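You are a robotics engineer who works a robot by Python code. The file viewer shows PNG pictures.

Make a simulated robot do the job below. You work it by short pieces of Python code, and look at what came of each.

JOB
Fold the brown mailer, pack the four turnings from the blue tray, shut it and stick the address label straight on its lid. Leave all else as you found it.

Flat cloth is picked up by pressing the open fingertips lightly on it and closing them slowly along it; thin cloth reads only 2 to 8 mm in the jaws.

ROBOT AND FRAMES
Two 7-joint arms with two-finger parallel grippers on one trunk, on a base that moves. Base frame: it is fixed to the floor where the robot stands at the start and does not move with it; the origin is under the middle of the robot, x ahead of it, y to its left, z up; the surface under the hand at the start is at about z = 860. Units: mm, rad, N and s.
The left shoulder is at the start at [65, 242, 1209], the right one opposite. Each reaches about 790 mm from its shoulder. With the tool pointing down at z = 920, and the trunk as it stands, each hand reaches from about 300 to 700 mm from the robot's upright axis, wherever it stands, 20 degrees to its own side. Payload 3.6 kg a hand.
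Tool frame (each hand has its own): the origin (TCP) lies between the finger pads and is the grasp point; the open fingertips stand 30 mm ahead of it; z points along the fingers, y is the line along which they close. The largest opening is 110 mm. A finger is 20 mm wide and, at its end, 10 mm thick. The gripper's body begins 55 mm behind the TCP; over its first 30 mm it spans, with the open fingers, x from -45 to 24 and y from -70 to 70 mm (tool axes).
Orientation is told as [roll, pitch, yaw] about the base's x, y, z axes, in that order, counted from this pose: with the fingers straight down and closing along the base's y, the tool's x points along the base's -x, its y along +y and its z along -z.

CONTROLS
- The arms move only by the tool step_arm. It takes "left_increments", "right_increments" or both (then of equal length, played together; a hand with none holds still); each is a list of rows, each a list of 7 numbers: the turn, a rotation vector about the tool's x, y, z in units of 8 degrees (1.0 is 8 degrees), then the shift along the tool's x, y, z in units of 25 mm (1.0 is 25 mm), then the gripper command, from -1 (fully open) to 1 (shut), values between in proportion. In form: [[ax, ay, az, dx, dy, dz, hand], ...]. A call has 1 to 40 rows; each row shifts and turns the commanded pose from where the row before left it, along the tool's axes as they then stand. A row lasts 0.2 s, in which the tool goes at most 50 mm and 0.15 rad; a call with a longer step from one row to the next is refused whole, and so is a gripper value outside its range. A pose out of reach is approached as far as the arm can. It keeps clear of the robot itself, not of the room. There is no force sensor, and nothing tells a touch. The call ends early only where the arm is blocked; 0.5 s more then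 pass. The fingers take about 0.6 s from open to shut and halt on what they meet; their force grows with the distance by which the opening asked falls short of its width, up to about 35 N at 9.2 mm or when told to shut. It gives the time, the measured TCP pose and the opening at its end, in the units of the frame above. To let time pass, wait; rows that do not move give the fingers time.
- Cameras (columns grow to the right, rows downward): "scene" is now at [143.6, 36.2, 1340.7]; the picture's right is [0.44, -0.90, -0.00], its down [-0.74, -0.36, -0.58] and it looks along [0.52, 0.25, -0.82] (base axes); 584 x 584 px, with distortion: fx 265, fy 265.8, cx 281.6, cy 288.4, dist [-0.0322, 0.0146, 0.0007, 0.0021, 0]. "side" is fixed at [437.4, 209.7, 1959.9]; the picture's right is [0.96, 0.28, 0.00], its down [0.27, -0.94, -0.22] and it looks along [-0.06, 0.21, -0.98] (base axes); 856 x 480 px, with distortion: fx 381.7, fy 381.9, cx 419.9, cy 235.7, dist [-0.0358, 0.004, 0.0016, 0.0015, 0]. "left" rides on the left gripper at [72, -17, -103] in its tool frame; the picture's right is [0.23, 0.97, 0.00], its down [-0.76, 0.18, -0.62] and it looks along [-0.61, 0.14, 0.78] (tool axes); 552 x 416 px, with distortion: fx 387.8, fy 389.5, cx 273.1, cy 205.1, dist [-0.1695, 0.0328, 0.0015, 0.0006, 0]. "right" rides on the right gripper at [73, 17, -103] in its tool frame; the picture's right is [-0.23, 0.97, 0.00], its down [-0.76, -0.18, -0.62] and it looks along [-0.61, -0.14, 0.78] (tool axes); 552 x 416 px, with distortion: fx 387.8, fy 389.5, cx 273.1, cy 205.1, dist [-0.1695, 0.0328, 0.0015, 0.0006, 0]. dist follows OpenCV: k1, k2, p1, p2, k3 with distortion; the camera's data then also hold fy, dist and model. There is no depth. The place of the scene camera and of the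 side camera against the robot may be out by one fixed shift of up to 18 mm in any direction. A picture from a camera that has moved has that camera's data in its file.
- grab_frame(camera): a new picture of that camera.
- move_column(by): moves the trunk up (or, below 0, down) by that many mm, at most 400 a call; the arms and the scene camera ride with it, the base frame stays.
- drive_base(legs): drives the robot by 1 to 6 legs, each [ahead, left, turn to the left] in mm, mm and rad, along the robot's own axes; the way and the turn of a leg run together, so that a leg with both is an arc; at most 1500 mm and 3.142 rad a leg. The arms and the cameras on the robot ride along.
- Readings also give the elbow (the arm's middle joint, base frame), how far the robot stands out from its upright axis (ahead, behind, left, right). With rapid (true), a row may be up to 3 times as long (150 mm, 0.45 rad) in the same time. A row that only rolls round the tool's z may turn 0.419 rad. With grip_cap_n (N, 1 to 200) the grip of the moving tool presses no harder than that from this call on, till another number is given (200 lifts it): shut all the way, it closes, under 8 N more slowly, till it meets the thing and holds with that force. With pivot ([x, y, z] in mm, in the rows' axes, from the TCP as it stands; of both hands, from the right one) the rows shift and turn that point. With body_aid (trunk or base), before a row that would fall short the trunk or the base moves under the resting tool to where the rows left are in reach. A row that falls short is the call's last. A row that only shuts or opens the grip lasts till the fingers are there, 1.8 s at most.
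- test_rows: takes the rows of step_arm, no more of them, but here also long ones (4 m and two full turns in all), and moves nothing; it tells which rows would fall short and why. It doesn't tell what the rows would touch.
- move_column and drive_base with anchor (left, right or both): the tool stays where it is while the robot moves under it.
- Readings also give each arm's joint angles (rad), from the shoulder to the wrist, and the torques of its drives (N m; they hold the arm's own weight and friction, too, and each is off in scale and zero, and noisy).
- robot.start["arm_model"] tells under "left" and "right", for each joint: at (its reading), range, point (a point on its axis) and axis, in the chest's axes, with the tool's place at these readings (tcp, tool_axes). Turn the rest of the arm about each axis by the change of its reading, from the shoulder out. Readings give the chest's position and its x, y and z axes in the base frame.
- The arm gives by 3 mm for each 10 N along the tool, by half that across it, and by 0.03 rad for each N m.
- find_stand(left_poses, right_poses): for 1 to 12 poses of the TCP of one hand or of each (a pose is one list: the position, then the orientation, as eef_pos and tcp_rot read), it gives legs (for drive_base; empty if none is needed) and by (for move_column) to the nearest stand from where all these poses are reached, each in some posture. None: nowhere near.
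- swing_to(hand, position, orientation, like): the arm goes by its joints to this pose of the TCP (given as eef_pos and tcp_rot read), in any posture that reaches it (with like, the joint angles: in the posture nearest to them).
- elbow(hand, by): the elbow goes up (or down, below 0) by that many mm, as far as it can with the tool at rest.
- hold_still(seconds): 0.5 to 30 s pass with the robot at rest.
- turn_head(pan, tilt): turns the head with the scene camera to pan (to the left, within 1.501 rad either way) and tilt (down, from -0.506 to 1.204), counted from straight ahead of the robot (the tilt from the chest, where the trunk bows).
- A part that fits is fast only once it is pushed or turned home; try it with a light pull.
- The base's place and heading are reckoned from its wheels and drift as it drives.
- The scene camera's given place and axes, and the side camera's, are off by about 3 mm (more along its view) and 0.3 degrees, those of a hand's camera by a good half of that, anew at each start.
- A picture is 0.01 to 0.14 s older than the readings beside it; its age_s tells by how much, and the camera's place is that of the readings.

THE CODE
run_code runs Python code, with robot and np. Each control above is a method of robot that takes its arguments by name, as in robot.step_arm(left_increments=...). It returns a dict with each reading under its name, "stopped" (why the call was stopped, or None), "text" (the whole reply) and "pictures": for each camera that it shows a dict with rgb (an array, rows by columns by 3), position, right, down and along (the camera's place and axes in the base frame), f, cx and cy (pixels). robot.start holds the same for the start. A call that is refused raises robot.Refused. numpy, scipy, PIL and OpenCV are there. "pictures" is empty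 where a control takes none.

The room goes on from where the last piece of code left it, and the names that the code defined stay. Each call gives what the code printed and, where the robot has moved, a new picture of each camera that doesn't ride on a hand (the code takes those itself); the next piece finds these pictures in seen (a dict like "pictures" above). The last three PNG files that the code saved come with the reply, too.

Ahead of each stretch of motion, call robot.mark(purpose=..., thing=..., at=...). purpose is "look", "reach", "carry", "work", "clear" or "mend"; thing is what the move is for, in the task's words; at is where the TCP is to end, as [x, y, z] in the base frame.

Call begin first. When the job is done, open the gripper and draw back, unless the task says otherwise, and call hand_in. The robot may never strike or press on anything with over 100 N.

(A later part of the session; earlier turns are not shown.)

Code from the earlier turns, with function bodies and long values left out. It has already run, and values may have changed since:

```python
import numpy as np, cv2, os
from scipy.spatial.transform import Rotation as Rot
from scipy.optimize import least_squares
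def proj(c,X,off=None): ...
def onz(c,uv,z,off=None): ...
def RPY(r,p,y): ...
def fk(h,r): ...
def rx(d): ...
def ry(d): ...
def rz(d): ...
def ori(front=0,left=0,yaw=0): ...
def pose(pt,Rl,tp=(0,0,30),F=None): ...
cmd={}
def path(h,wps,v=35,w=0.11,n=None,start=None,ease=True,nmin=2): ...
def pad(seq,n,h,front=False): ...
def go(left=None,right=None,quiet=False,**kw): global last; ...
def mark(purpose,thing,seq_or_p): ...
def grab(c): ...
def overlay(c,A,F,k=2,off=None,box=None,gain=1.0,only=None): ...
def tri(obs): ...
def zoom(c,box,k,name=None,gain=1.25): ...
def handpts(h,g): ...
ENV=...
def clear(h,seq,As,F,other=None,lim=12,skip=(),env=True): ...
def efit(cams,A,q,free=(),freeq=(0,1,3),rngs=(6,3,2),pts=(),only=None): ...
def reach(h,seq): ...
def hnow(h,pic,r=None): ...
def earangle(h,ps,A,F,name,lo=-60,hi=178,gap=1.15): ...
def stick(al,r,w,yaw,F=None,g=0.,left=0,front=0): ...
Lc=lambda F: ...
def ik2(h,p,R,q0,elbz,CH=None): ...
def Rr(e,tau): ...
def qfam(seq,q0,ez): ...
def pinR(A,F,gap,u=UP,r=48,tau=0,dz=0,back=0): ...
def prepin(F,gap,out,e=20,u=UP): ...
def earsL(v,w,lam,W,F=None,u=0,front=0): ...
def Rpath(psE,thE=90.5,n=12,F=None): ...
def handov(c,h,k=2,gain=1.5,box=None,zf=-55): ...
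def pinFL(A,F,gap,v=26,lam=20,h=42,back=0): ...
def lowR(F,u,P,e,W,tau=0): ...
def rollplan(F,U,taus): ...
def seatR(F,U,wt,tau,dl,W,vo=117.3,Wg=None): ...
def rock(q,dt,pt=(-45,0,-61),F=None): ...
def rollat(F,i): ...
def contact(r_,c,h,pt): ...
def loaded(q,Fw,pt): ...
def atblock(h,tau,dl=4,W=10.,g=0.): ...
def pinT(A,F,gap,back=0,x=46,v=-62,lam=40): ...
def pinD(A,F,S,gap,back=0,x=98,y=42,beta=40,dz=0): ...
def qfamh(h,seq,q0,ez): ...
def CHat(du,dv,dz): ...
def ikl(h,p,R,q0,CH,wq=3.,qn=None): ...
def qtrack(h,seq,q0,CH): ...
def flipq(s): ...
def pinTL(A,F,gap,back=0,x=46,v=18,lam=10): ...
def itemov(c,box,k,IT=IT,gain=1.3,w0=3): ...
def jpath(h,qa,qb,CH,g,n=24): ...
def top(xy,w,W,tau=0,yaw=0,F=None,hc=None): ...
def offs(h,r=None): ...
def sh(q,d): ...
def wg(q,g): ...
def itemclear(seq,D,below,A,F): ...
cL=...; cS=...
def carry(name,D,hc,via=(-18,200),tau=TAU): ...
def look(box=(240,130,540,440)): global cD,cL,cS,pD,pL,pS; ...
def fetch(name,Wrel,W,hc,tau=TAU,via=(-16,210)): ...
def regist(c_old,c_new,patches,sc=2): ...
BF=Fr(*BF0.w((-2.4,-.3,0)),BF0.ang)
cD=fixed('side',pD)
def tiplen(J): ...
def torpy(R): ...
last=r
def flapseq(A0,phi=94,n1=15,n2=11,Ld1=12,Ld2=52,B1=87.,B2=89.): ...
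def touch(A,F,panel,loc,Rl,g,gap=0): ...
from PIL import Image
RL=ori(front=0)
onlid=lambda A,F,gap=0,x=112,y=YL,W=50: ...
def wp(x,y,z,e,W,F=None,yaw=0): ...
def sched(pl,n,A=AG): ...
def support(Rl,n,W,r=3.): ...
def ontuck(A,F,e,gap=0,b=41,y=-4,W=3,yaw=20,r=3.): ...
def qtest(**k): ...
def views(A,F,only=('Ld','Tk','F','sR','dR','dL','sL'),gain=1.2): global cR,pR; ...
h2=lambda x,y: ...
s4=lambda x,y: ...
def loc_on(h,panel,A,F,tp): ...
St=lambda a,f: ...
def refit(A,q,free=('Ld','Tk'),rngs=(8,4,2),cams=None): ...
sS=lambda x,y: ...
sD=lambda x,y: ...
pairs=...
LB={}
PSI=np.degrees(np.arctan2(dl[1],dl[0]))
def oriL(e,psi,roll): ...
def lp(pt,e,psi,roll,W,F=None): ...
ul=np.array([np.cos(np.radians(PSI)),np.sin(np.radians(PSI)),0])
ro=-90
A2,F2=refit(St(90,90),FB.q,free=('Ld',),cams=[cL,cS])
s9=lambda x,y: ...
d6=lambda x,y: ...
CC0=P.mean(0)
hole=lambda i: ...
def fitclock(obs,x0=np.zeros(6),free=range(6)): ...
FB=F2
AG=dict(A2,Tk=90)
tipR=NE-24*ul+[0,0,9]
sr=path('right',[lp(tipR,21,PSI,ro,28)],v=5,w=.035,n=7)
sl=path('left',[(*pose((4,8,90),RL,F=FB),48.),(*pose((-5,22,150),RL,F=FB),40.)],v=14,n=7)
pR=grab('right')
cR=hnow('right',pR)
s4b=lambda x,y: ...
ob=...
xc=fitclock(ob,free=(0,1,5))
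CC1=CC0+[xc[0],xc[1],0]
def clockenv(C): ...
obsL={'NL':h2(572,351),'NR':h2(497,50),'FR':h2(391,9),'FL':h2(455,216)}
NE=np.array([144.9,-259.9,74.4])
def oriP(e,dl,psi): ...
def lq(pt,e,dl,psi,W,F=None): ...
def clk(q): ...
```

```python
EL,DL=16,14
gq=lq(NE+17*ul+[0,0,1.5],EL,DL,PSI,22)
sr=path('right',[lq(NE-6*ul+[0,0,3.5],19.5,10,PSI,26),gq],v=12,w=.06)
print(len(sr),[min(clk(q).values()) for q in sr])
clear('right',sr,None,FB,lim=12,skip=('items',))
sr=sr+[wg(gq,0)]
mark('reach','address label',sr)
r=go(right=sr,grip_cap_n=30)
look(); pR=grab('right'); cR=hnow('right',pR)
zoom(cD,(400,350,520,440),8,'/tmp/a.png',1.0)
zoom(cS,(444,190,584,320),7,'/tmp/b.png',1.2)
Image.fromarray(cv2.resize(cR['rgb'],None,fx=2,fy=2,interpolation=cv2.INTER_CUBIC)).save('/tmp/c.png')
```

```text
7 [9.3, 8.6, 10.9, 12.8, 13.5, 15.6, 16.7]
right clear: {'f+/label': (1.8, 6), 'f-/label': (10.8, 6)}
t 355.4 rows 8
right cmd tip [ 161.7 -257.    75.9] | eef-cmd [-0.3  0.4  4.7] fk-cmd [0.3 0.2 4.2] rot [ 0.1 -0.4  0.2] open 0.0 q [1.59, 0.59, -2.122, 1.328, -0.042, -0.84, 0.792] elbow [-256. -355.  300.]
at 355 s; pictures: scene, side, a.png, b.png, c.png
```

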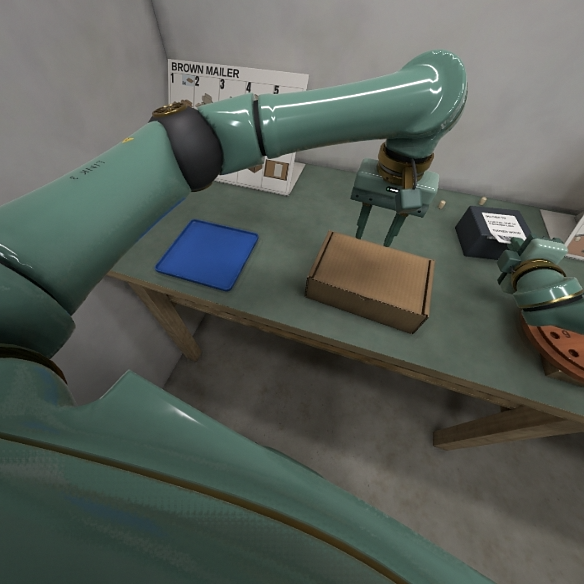

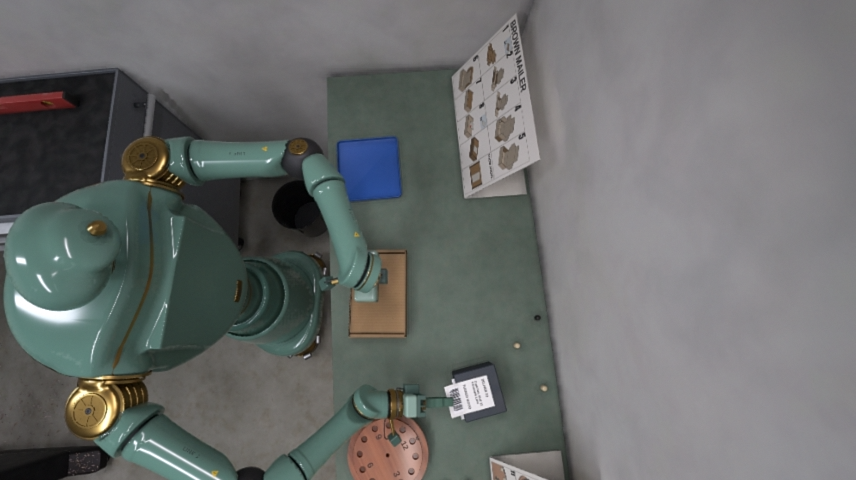

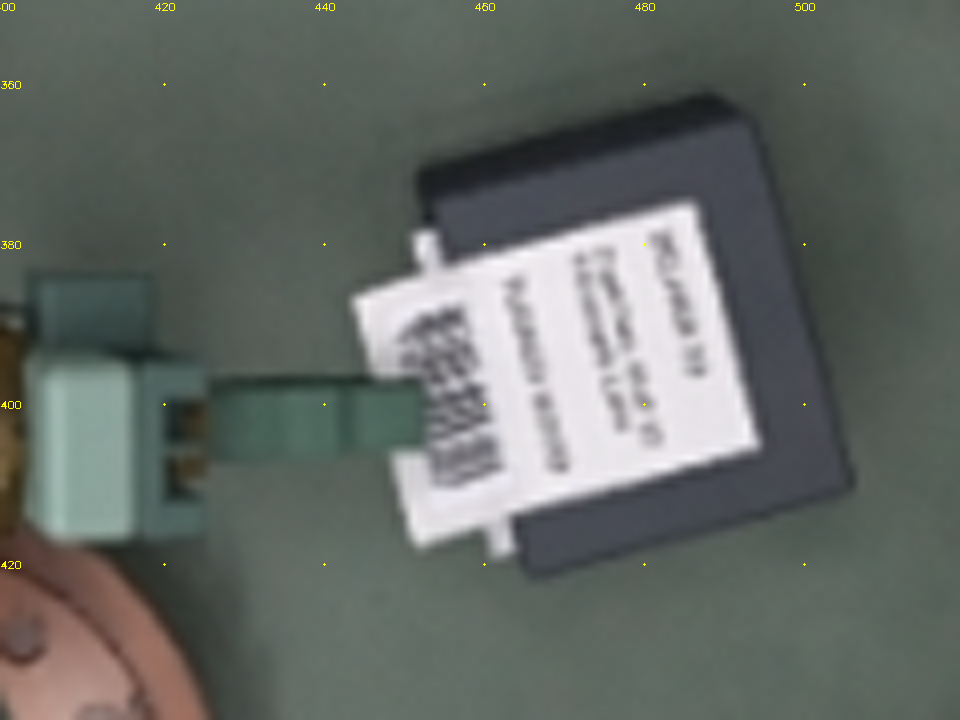

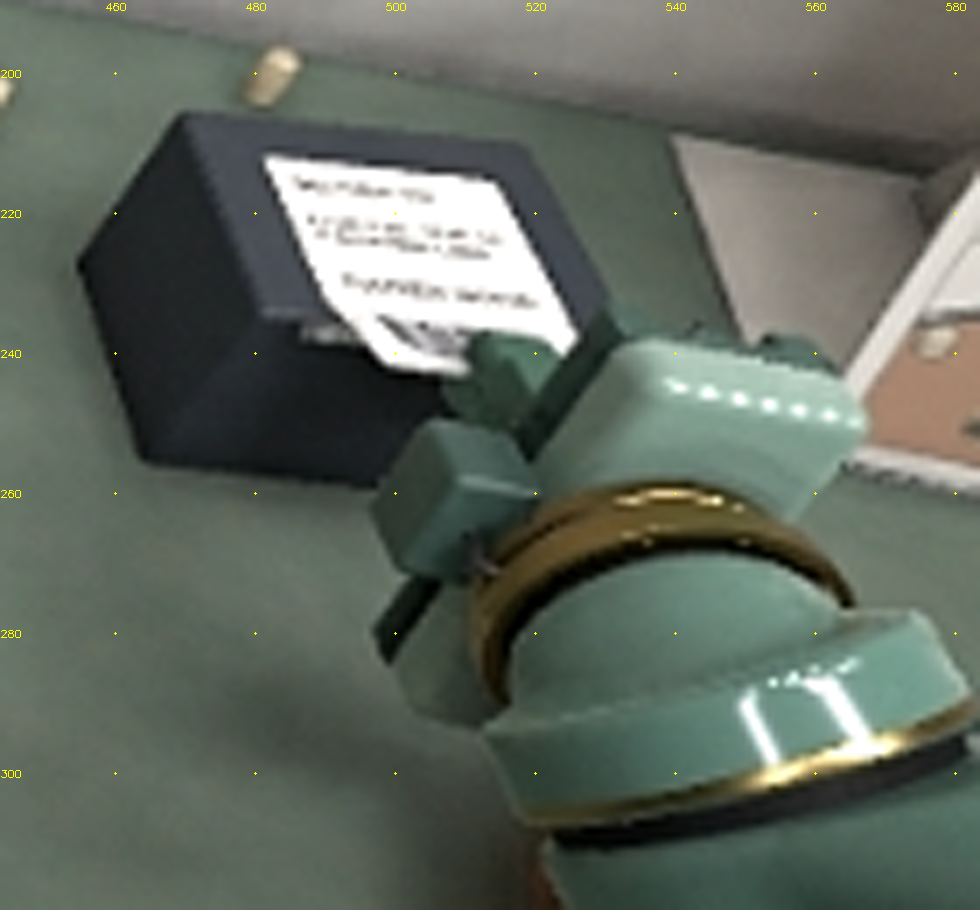

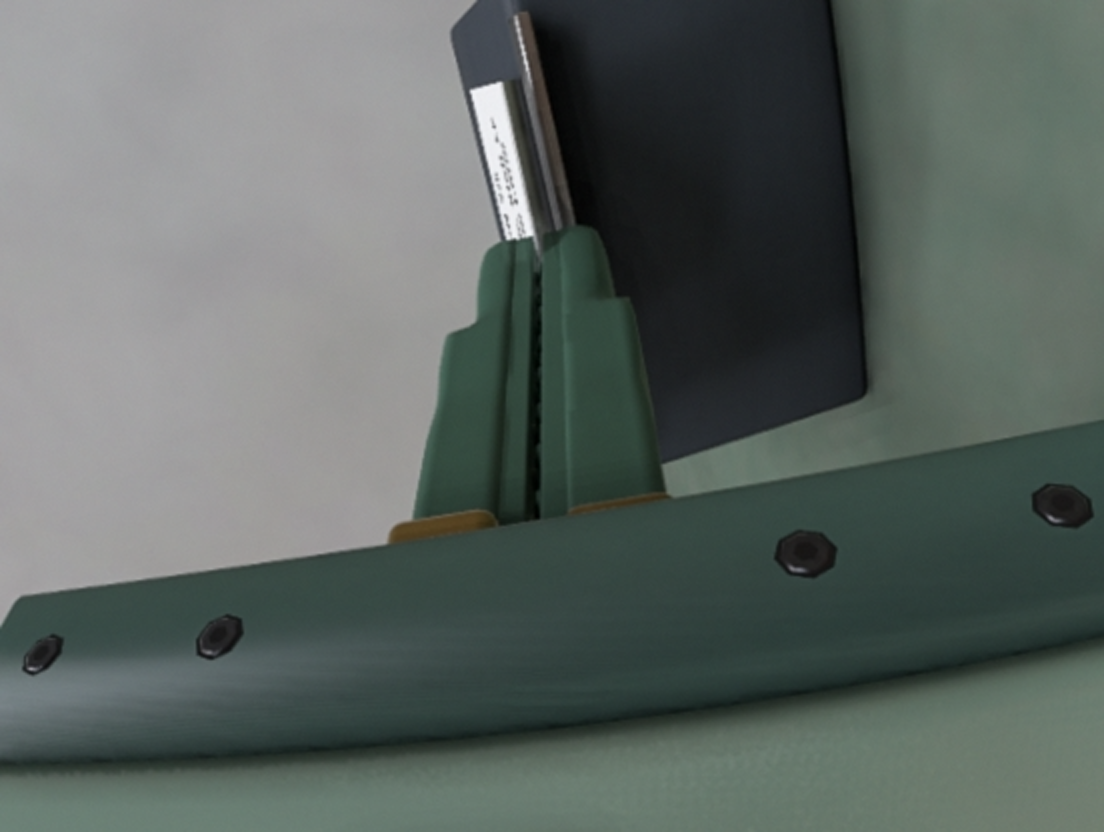

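```python
SG=38.4; DEP=17
def peel(t2,t3,e,up=0):
    a=np.radians([t2,t3,e]); x=115.2-SG*np.cos(a[0])-SG*np.cos(a[1])-(SG-DEP)*np.cos(a[2]); z=SG*np.sin(a[0])+SG*np.sin(a[1])+(SG-DEP)*np.sin(a[2])
    return lq(NE+x*ul+[0,0,z+up],e,DL,PSI,0)
wr=[peel(8,0,17),peel(19,0,19),peel(21,10,20),peel(22,21,21),peel(22,22,21,18)]
print([BF.l(q[0]+30*q[1][:,2]).round(1) for q in wr])
sr=path('right',wr,v=7,w=.06)
mark('work','address label (peel it off)',sr)
r=go(right=sr,grip_cap_n=30)
look(); pR=grab('right'); cR=hnow('right',pR)
zoom(cD,(400,350,520,440),8,'/tmp/a.png',1.0)
zoom(cS,(444,170,584,300),7,'/tmp/b.png',1.2)
Image.fromarray(cv2.resize(cR['rgb'],None,fx=2,fy=2,interpolation=cv2.INTER_CUBIC)).save('/tmp/c.png')
```

```text
[array([ 162.9, -256.8,   86. ]), array([ 164.9, -256.5,   93.9]), array([ 166. , -256.3,  102.1]), array([ 168.3, -255.9,  110.2]), array([ 168.6, -255.8,  128.8])]
t 357.9 rows 11
right cmd tip [ 168.6 -255.8  128.8] | eef-cmd [ 0.4 -0.4 -0.5] fk-cmd [ 0.3 -0.8 -0.8] rot [-0.1  0.2  0.3] open 0.0 q [1.766, 0.607, -2.157, 1.407, 0.271, -0.764, 0.511] elbow [-258. -362.  350.]
at 358 s; pictures: scene, side, a.png, b.png, c.png
```

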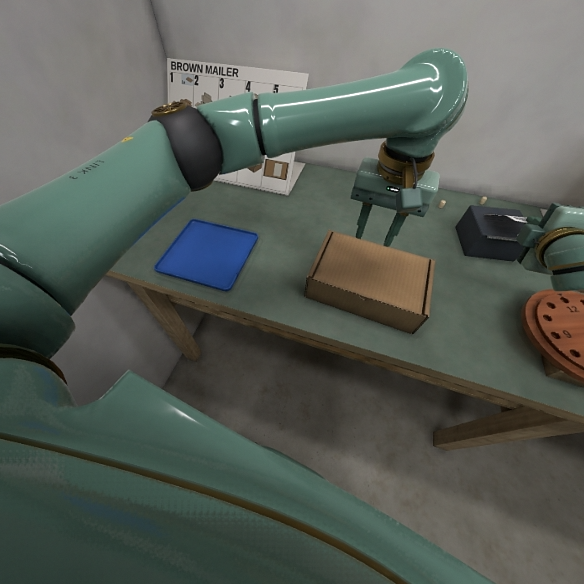

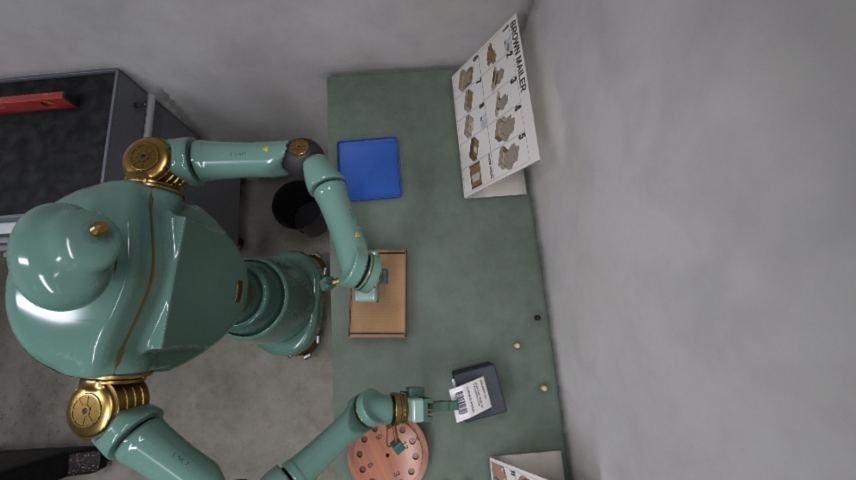

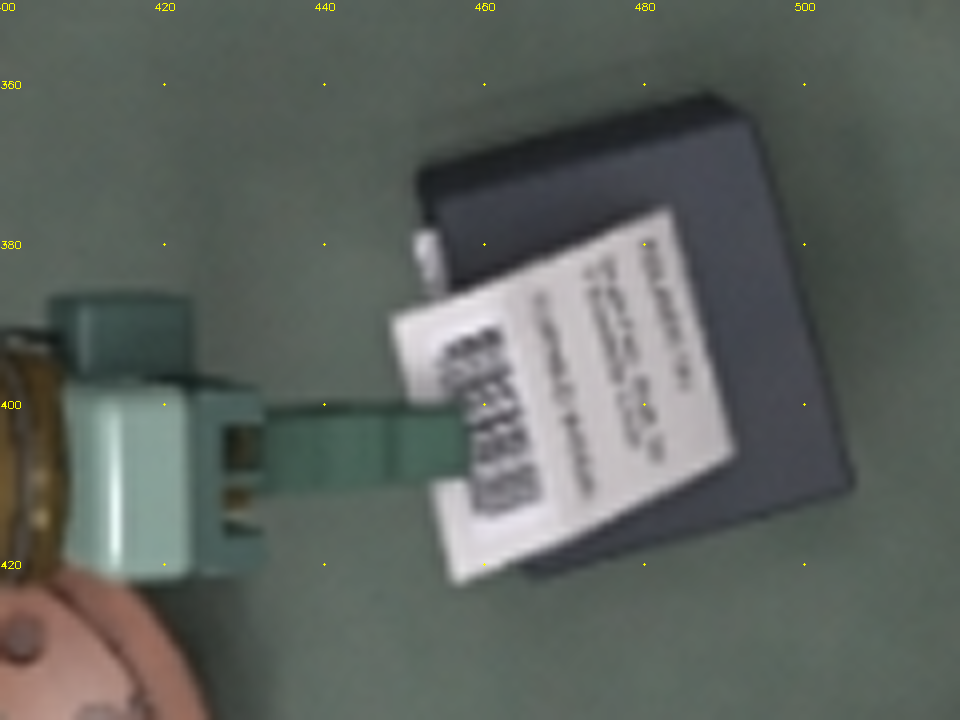

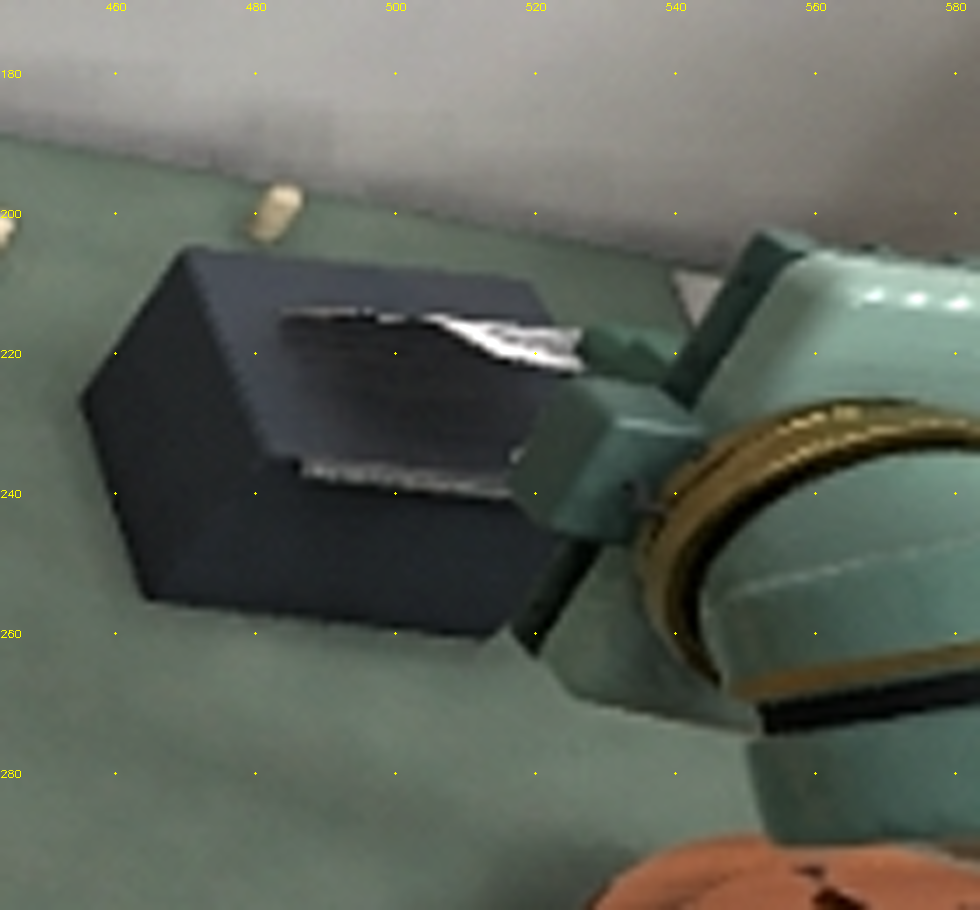

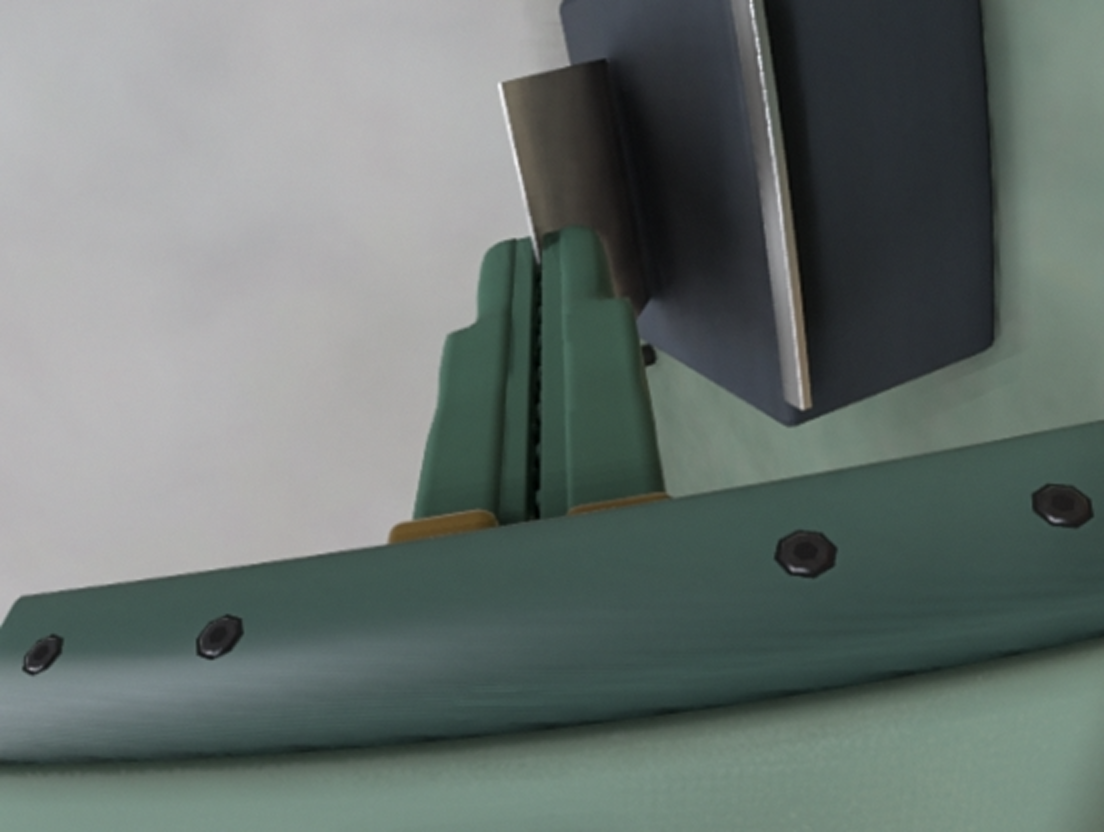

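```python
d8=lambda x,y:np.array([x/8-.5+400,y/8-.5+350]); s7=lambda x,y:np.array([x/7-.5+444,y/7-.5+170])
def handpose(h,r=None):
    r=r or last; pf,Rf=fk(h,r); return (np.array(r[h+'_eef_pos'])+pf)/2,Rot.from_matrix([RPY(*r[h+'_tcp_rot']),Rf]).mean().as_matrix()
R0L=(rz(-DL)@rx(ro)@ori(front=90))   # tool axes in the label's axes
def labelpts(pR_,x):
    "x: depth, lateral, yaw, bend1, bend2 -> rows: near, hinge1, hinge2, far; cols: left,right"
    p,R=pR_; Rl=R@R0L.T@rz(x[2]); o=p+30*R[:,2]+Rl@np.array([-x[0],x[1],0]); P=[o]; a=0
    for k in range(3):
        a+=(0,x[3],x[4])[k]; P.append(P[-1]+Rl@ry(a)@np.array([SG,0,0]))
    return np.array([[q+s*38.3*Rl[:,1] for s in (1,-1)] for q in P])
def fitlabel(obs,x0=(17,0,0,12,5),hp=None):
    hp=hp or handpose('right')
    f=lambda x:np.r_[np.concatenate([(proj(c,labelpts(hp,x)[i,j][None])[0]-px)*wt for c,i,j,px,wt in obs]),.02*(x[3]-3*x[4])]
    r=least_squares(f,x0); print(r.x.round(2),np.hypot(*r.fun[:-1].reshape(-1,2).T).round(2)); return r.x
ob=[(cD,3,0,d8(668,206),2),(cD,3,1,d8(737,453),2),(cD,0,0,d8(390,316),2),(cD,0,1,d8(456,585),2),(cR,3,1,h2(606,59),1),(cR,0,1,h2(500,83),.5),(cS,3,0,s7(280,316),1)]
XL=fitlabel(ob); print(BF.l(labelpts(handpose('right'),XL).reshape(-1,3)).round(1))
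A2,F2=efit([cL,cS,cD],dict(AG),FB.q,free=['Ld'],rngs=(4,2))
Image.fromarray(overlay(cL,A2,F2,2,only=('Ld','mL','mR','F','B'))).save('/tmp/a.png')
Image.fromarray(overlay(cS,A2,F2,6,box=(290,215,450,345),only=('Ld','mL','mR','F'))).save('/tmp/b.png')
```

```text
[15.75  1.28 -0.04  9.24 12.07] [0.36 0.1  0.57 0.22 0.4  1.51 1.53]
[[ 147.5 -219.9  133.8]
 [ 160.8 -295.3  133.8]
 [ 182.8 -213.7  119.9]
 [ 196.  -289.1  119.9]
 [ 215.4 -207.9  100.4]
 [ 228.6 -283.4  100.4]
 [ 243.2 -203.    74.4]
 [ 256.5 -278.5   74.4]]
{'Ld': 79.2} frame [-12.8  27.9  -0.3  -3.7   0.    0. ] n [104, 170, 400] med 0.6
at 358 s; pictures: a.png, b.png
```

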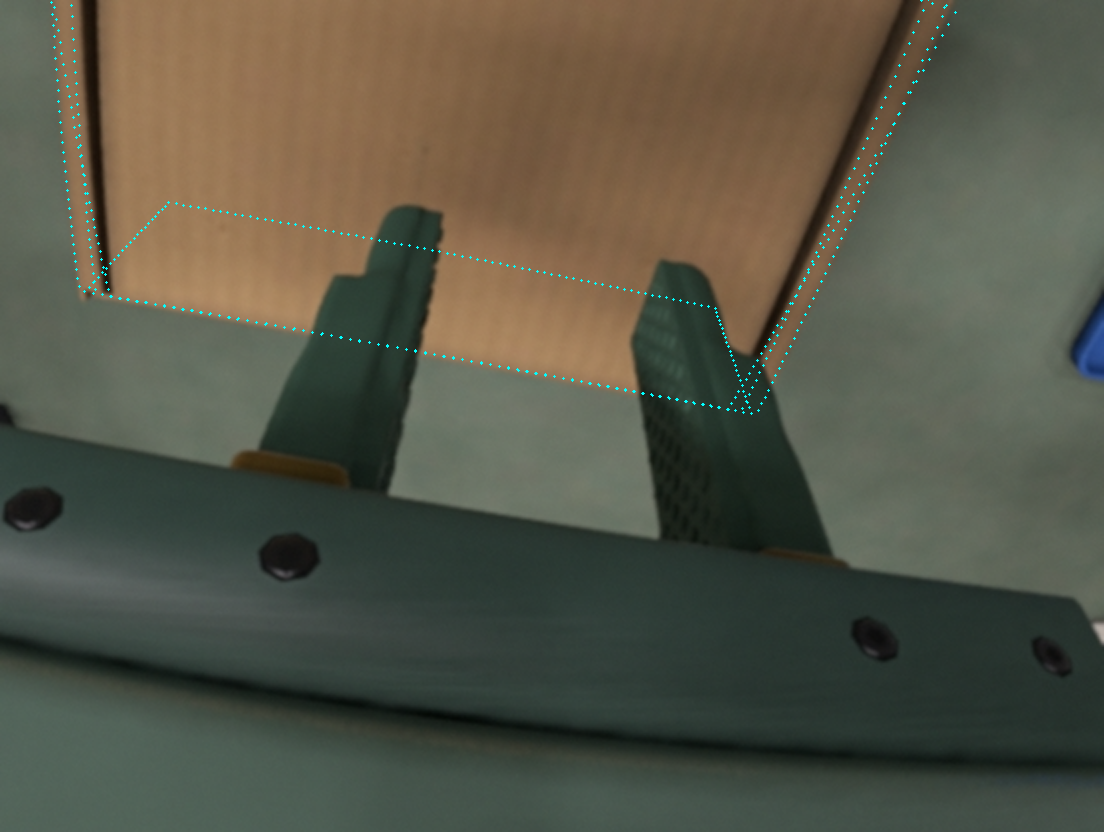

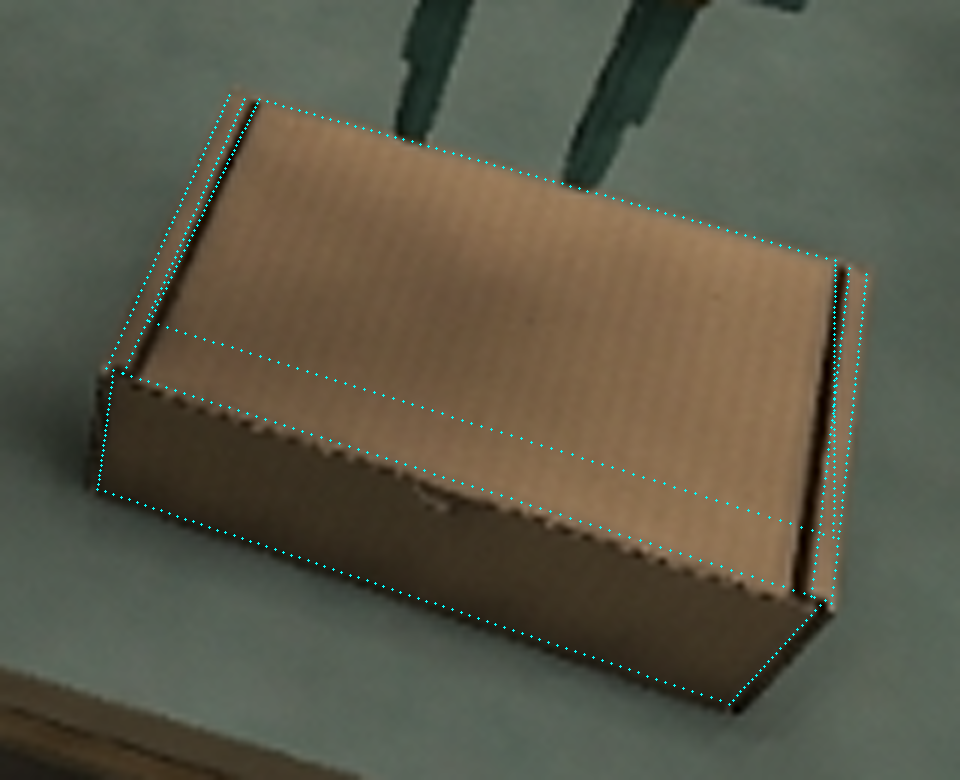

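```python
AG=dict(AG,Ld=89.5,Tk=90)
A2,FB=efit([cL,cS,cD],AG,FB.q,free=[],rngs=(4,2))
YC=-20
wr=[lq(BF.l(cmd['right'][0]+30*cmd['right'][1][:,2])+[-14,12,22],16,DL,PSI-1,0),lq((85,-150,168),9,DL,3,0),lq((-20,-75,163),6,DL,.5,0,FB),lq((-42,YC-1.3,156),6,DL,0,0,FB)]
sr=path('right',wr,v=26,w=.08)
sl=pad(path('left',[(*pose((6,54,152),RL,F=FB),40.)],v=10),len(sr)-4,'left',True)
print(len(sr),qtest(left=sl,right=sr)); reach('right',sr); clear('right',sr,AG,FB,('left',sl),lim=40,skip=('items','label'))
print([BF.l(labelpts(q[:2],[16,1.3,0,25,10])[3].mean(0)).round(0).tolist() for q in sr])
```

```text
{} frame [-12.7  28.   -0.3  -3.7   0.    0. ] n [100, 164, 381] med 0.57
18 every row is in reach
right wrist-shoulder 360 13 490 0
right clear: {}
[[234.0, -240.0, 71.0], [228.0, -231.0, 89.0], [218.0, -219.0, 97.0], [207.0, -203.0, 103.0], [196.0, -185.0, 108.0], [184.0, -167.0, 112.0], [172.0, -150.0, 115.0], [157.0, -136.0, 117.0], [140.0, -122.0, 117.0], [122.0, -110.0, 117.0], [104.0, -97.0, 117.0], [86.0, -85.0, 117.0], [69.0, -72.0, 116.0], [54.0, -59.0, 116.0], [43.0, -43.0, 115.0], [35.0, -23.0, 112.0], [30.0, -4.0, 110.0], [28.0, 5.0, 108.0]]
at 358 s; pictures: scene, side
```

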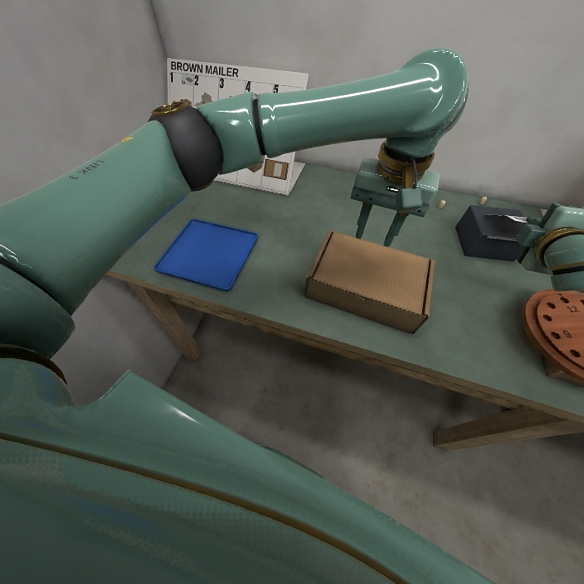

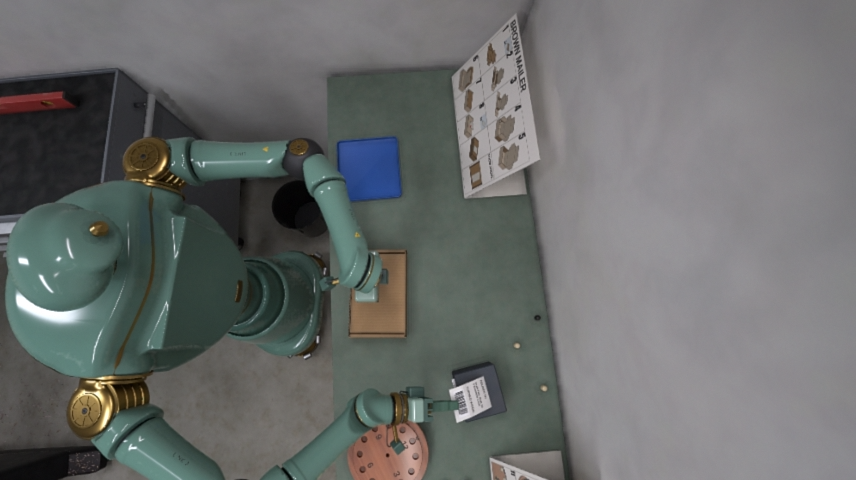

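```python
mark('carry','address label',sr)
r=go(left=sl,right=sr,grip_cap_n=30)
look(); pR=grab('right'); cR=hnow('right',pR)
def drawlabel(im,c,P,k,box=None):
    x0,y0=(box or (0,0))[:2]
    loop=list(P[:,0])+list(P[::-1,1]); 
    for a,b in zip(loop,loop[1:]+loop[:1]):
        for q in proj(c,a+np.outer(np.linspace(0,1,10),b-a)):
            if q[0]>-5000: cv2.circle(im,(int((q[0]-x0+.5)*k),int((q[1]-y0+.5)*k)),1,(255,0,0),-1)
    return im
P=labelpts(handpose('right'),[15.75,1.3,0,20,8])
bD=(320,240,430,345)
Image.fromarray(drawlabel(overlay(cD,AG,FB,8,box=bD,only=('Ld',)),cD,P,8,bD)).save('/tmp/a.png')
Image.fromarray(drawlabel(overlay(cL,AG,FB,2,only=('Ld',)),cL,P,2)).save('/tmp/b.png')
Image.fromarray(drawlabel(overlay(cR,AG,FB,2,only=('Ld',)),cR,P,2)).save('/tmp/c.png')
```

```text
t 362.0 rows 18
left cmd tip [ -3.2  81.5 151.7] | eef-cmd [ 1.1  1.2 -1.7] fk-cmd [ 0.7  1.1 -0.5] rot [ 0.1  0.1 -0.2] open 40.3 q [1.621, 0.291, -1.361, 1.367, 2.21, -2.162, 1.864] elbow [-136.  336.  327.]
right cmd tip [-56.    9.5 155.7] | eef-cmd [ 0.7  0.9 -0.9] fk-cmd [-0.   0.5  0.3] rot [-0.1  0.1 -0. ] open 0.1 q [1.049, 0.127, -1.583, 1.951, 0.49, -2.618, 0.941] elbow [-258. -215.  157.]
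at 362 s; pictures: scene, side, a.png, b.png, c.png
```

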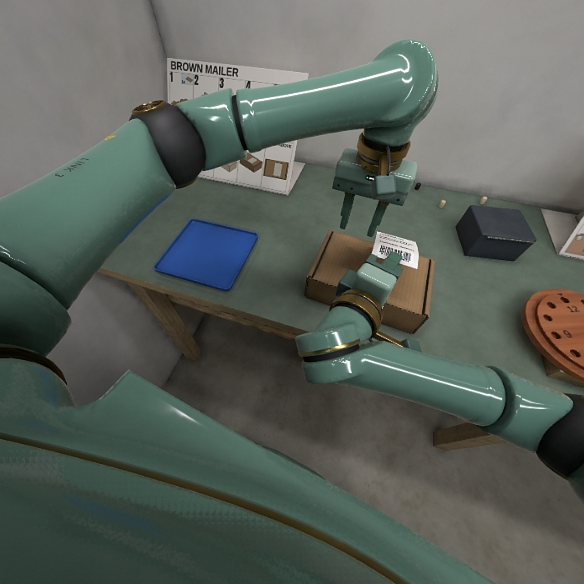

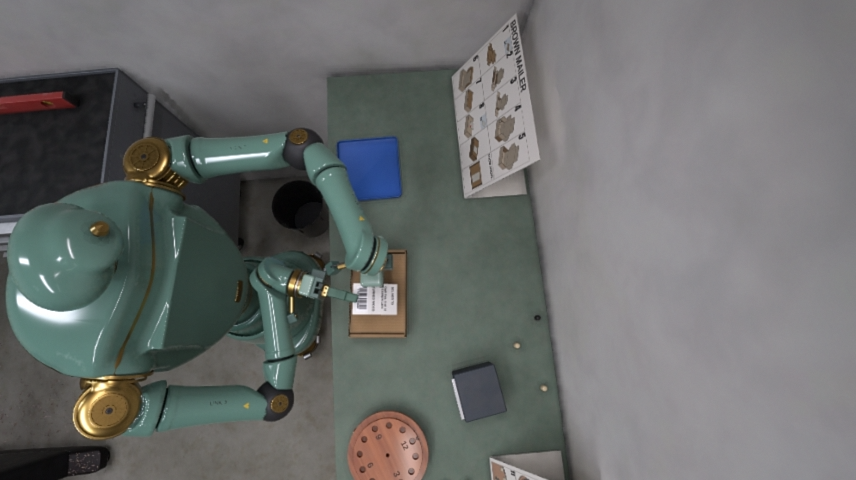

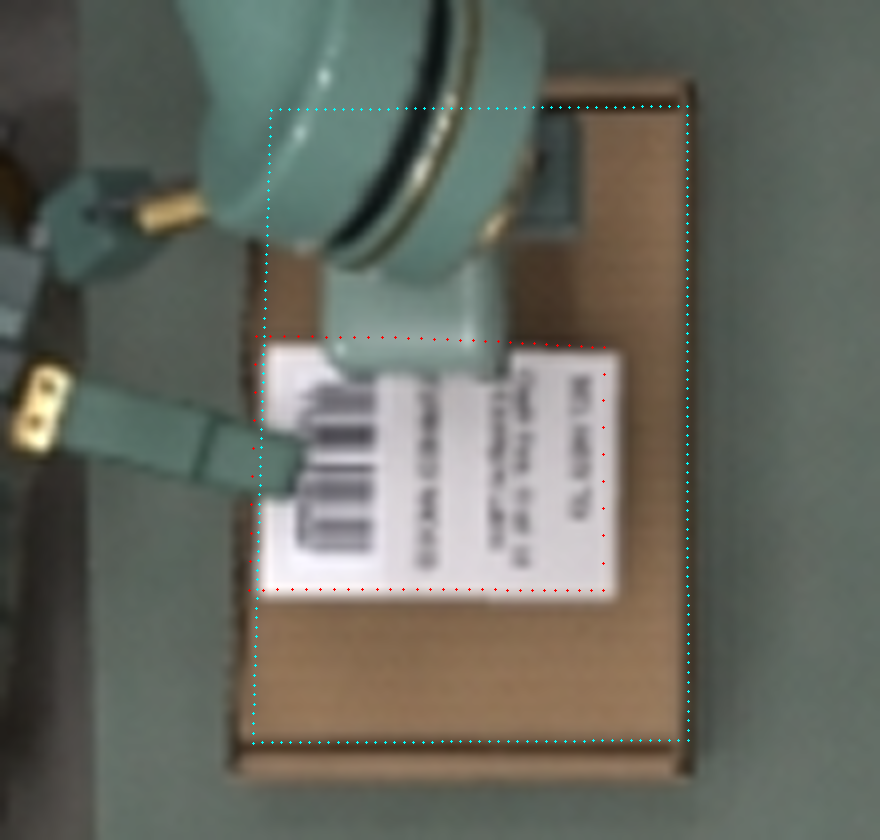

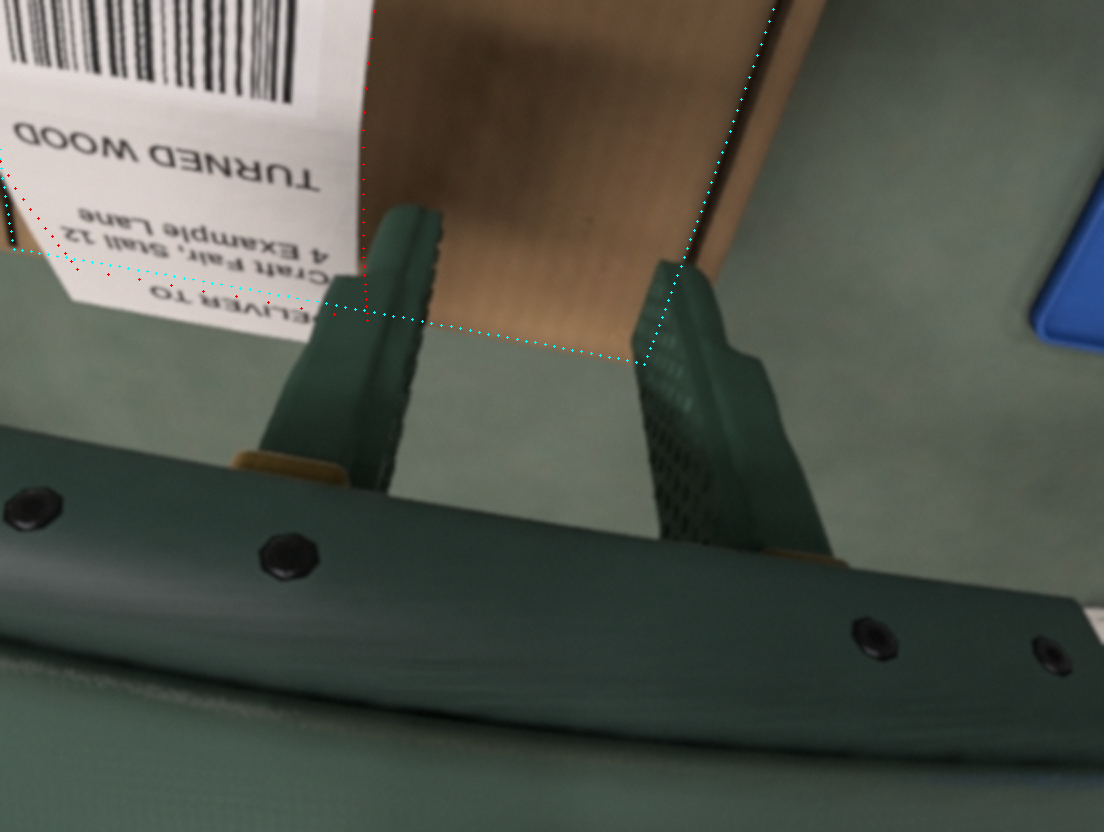

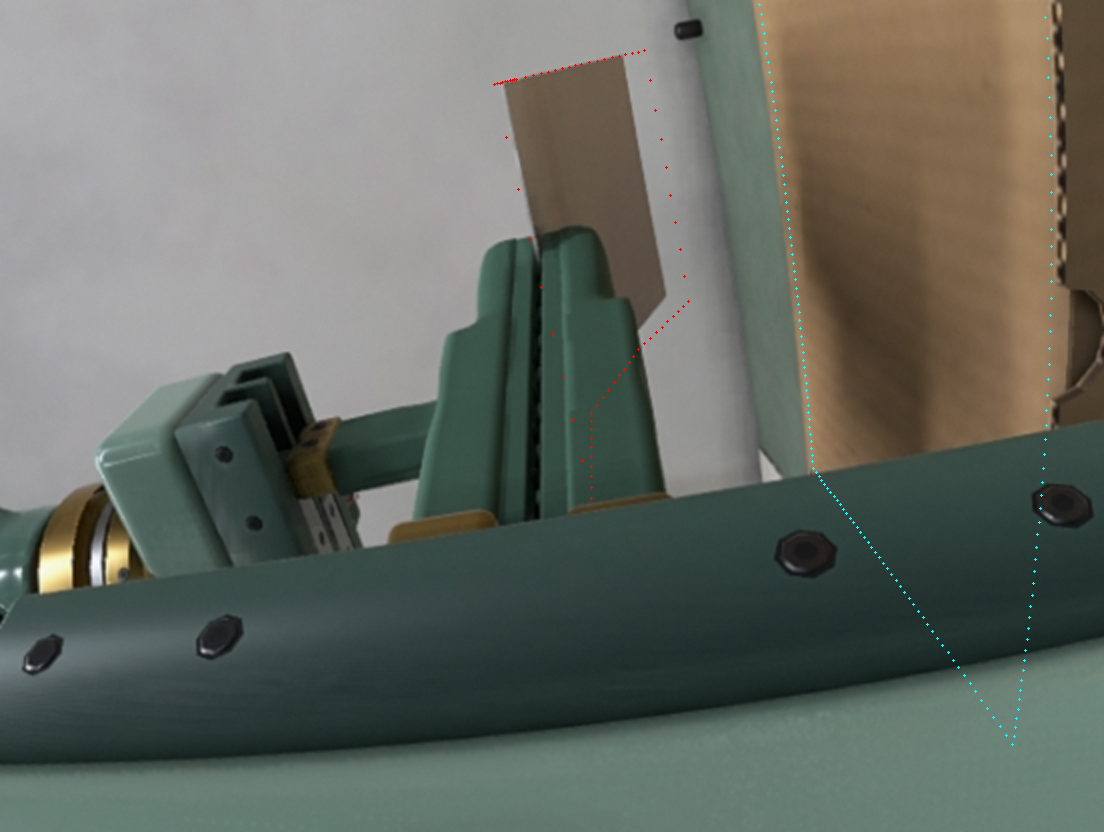

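```python
dd=lambda x,y:np.array([x/8-.5+320,y/8-.5+240])
ob=[(cD,3,0,dd(623,351),2),(cD,3,1,dd(619,600),2),(cD,0,0,dd(265,346),2),(cD,0,1,dd(259,599),2),(cR,3,1,h2(623,55),1),(cR,3,0,h2(666,295),1),(cR,0,1,h2(504,83),.5),(cL,3,1,h2(72,298),1)]
XL=fitlabel(ob,x0=(15.7,1.3,0,15,5)); P=labelpts(handpose('right'),XL); print(FB.l(P.reshape(-1,3)).round(1))
# angle from the hand camera alone: far edge, barcode foot and the lid's hinge edge, each put on its own level
def lineang(c,uvs,w):
    X=FB.l(onz(c,np.array(uvs),BF.w((0,0,w))[2])); d=X[1]-X[0]; return round(float(np.degrees(np.arctan2(-d[0],d[1]))),2),X.round(1).tolist()
def subedge(c,a,b,n=30,rng=4):
    g=cv2.GaussianBlur(c['rgb'].astype(np.float32),(0,0),.7); a=np.array(a); b=np.array(b); t=(b-a)/np.linalg.norm(b-a); nr=np.array([-t[1],t[0]]); s=np.arange(-rng,rng+.01,.1); o=[]
    for x in np.linspace(0,1,n):
        q=(a+x*(b-a)+np.outer(s,nr)).astype(np.float32); v=cv2.remap(g,q[None,:,0],q[None,:,1],cv2.INTER_CUBIC)[0]
        d=np.linalg.norm(v[10:]-v[:-10],axis=1); wv=np.clip(d-.6*d.max(),0,None); o.append(a+x*(b-a)+nr*(wv@s[5:-5])/wv.sum())
    return np.array(o)
def fitline(c,a,b,w,n=30,rng=4):
    X=FB.l(onz(c,subedge(c,a,b,n,rng),BF.w((0,0,w))[2]))[:,:2]; m=X.mean(0); u_,s_,vt=np.linalg.svd(X-m); d=vt[0]
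    an=(np.degrees(np.arctan2(d[1],d[0]))+45)%90-45; return round(float(an),2),m.round(1).tolist(),round(float(s_[1]/np.sqrt(n)),2)
wf=BF.l(P[3].mean(0))[2]
print('label far edge',fitline(cL,h2(85,301),h2(295,340),wf))
print('hinge edge',fitline(cL,h2(440,325),h2(625,360),73.5))
print('lid left gap',fitline(cL,h2(775,10),h2(690,245),73.5))
```

```text
[12.66  0.53  0.01 17.    4.59] [0.71 1.96 1.73 1.59 1.22 2.06 2.36 2.09]
[[-54.3  18.2 157. ]
 [-54.3 -58.4 157. ]
 [-16.1  18.3 152.9]
 [-16.1 -58.3 153. ]
 [ 19.2  18.3 137.9]
 [ 19.2 -58.3 137.9]
 [ 53.2  18.3 120.1]
 [ 53.2 -58.3 120.1]]
label far edge (-0.17, [53.6, -25.7], 0.1)
hinge edge (0.13, [72.0, 66.8], 0.1)
lid left gap (0.53, [-9.3, 104.2], 0.04)
at 362 s; pictures: none, as the robot has not moved
```

```python
yr=YC-1.0
wr=[lq((-37.5,yr,126),6,DL,0,0,FB),lq((-36.3,yr,109),6,DL,0,0,FB),lq((-40.6,yr,97.5),9,DL,0,0,FB),lq((-42.5,yr,86.8),12,DL,0,0,FB)]
sr=path('right',wr,v=8,w=.04)
lpose=lambda x,z,W=44,y=None:(*pose((x,YC if y is None else y,z),RL,F=FB),float(W))
sl=pad(path('left',[lpose(24,142,42,20),lpose(38,118,44,-14),lpose(40,88)],v=17),len(sr),'left',True)
rel=[lq((-42.5,yr,89.5),12,DL,0,7,FB),lq((-70,yr+2,93),12,DL,0,7,FB),lq((-100,yr-30,105),14,DL*.5,0,7,FB)]
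print(len(sr),len(sl),qtest(left=sl,right=sr),qtest(right=sr+rel)); clear('right',sr,AG,FB,('left',sl),lim=30,skip=('items','label'))
for qr,ql in zip(sr,sl): print(FB.l(qr[0]+30*qr[1][:,2]).round(0),FB.l(ql[0]+30*ql[1][:,2]).round(0))
```

```text
11 11 every row is in reach right hand would fall short: row 14 (row 14: the arm would meet the robot's body; short by 23.0 mm and 0.052 rad; the last pose is in reach with the trunk moved by 50.0 mm; with body_aid the robot looks for a place from which the rows are in reach)
right clear: {'f+/Ld': (3.0, 10), 'f+/Tk': (3.8, 10), 'f+/F': (4.0, 10), 'f-/Ld': (12.8, 10), 'f-/Tk': (18.7, 10), 'f-/F': (19.0, 10)}
[-41. -21. 153.] [  6.  54. 152.]
[-40. -21. 147.] [  6.  54. 152.]
[-39. -21. 140.] [  9.  49. 151.]
[-38. -21. 133.] [ 15.  37. 148.]
[-37. -21. 126.] [ 22.  24. 144.]
[-37. -21. 118.] [ 28.  11. 138.]
[-36. -21. 111.] [ 34.  -2. 130.]
[-38. -21. 104.] [ 37. -13. 121.]
[-41. -21.  96.] [ 39. -17. 109.]
[-42. -21.  90.] [ 40. -20.  95.]
[-42. -21.  87.] [ 40. -20.  88.]
at 362 s; pictures: scene, side
```

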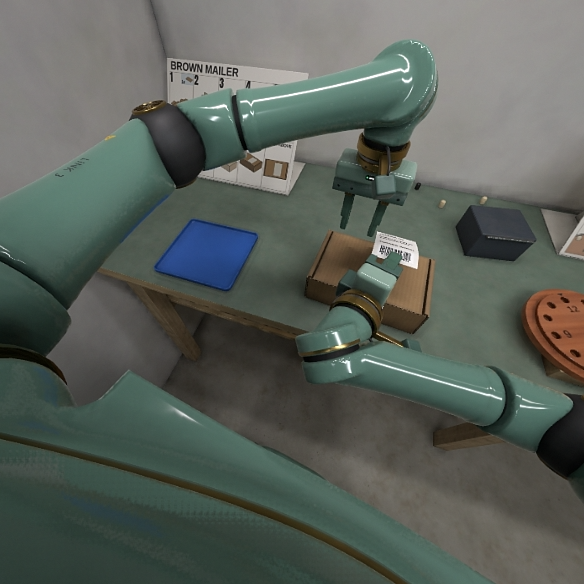

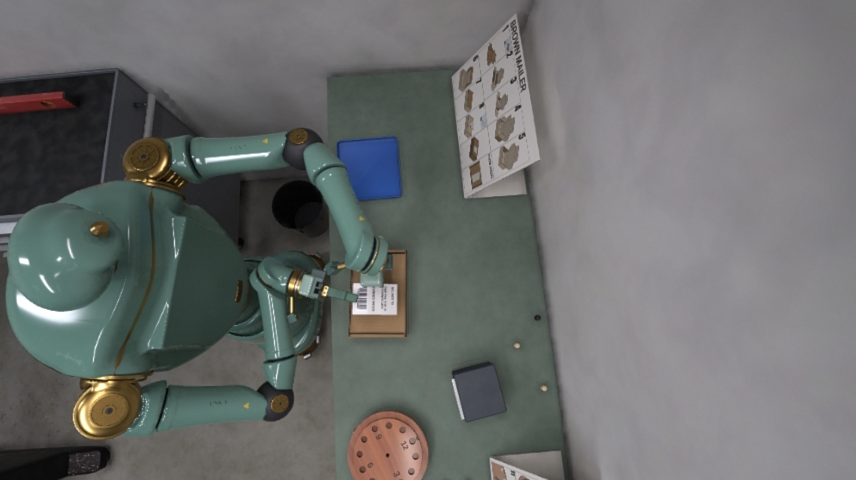

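```python
mark('carry','address label',sr)
r=go(left=sl,right=sr,grip_cap_n=30)
look(); pR=grab('right'); cR=hnow('right',pR)
flat=np.array([[FB.w((x,YC+s*38.3,73.8)) for s in (1,-1)] for x in (-56.6,-18.2,20.2,58.6)])
bS=(290,215,450,345)
Image.fromarray(drawlabel(overlay(cS,AG,FB,6,box=bS,only=('Ld',)),cS,flat,6,bS)).save('/tmp/a.png')
Image.fromarray(drawlabel(overlay(cL,AG,FB,2,only=('Ld',)),cL,flat,2)).save('/tmp/b.png')
Image.fromarray(drawlabel(overlay(cR,AG,FB,2,only=('Ld',)),cR,flat,2)).save('/tmp/c.png')
```

```text
t 364.4 rows 11
left cmd tip [25.9  5.4 87.7] | eef-cmd [ 0.3  1.1 -0.7] fk-cmd [0.5 1.2 0.2] rot [-0.2  0.4 -0.2] open 43.1 q [1.524, -0.023, -1.347, 0.901, 1.96, -2.004, 1.607] elbow [-150.  237.  297.]
right cmd tip [-56.5   9.8  86.5] | eef-cmd [-1.1 -0.6 -0.6] fk-cmd [-1.4  0.2 -0.5] rot [-0.2  0.2  0.1] open 0.1 q [1.009, 0.134, -1.662, 1.847, 0.489, -2.499, 0.983] elbow [-270. -209.  143.]
at 364 s; pictures: scene, side, a.png, b.png, c.png
```

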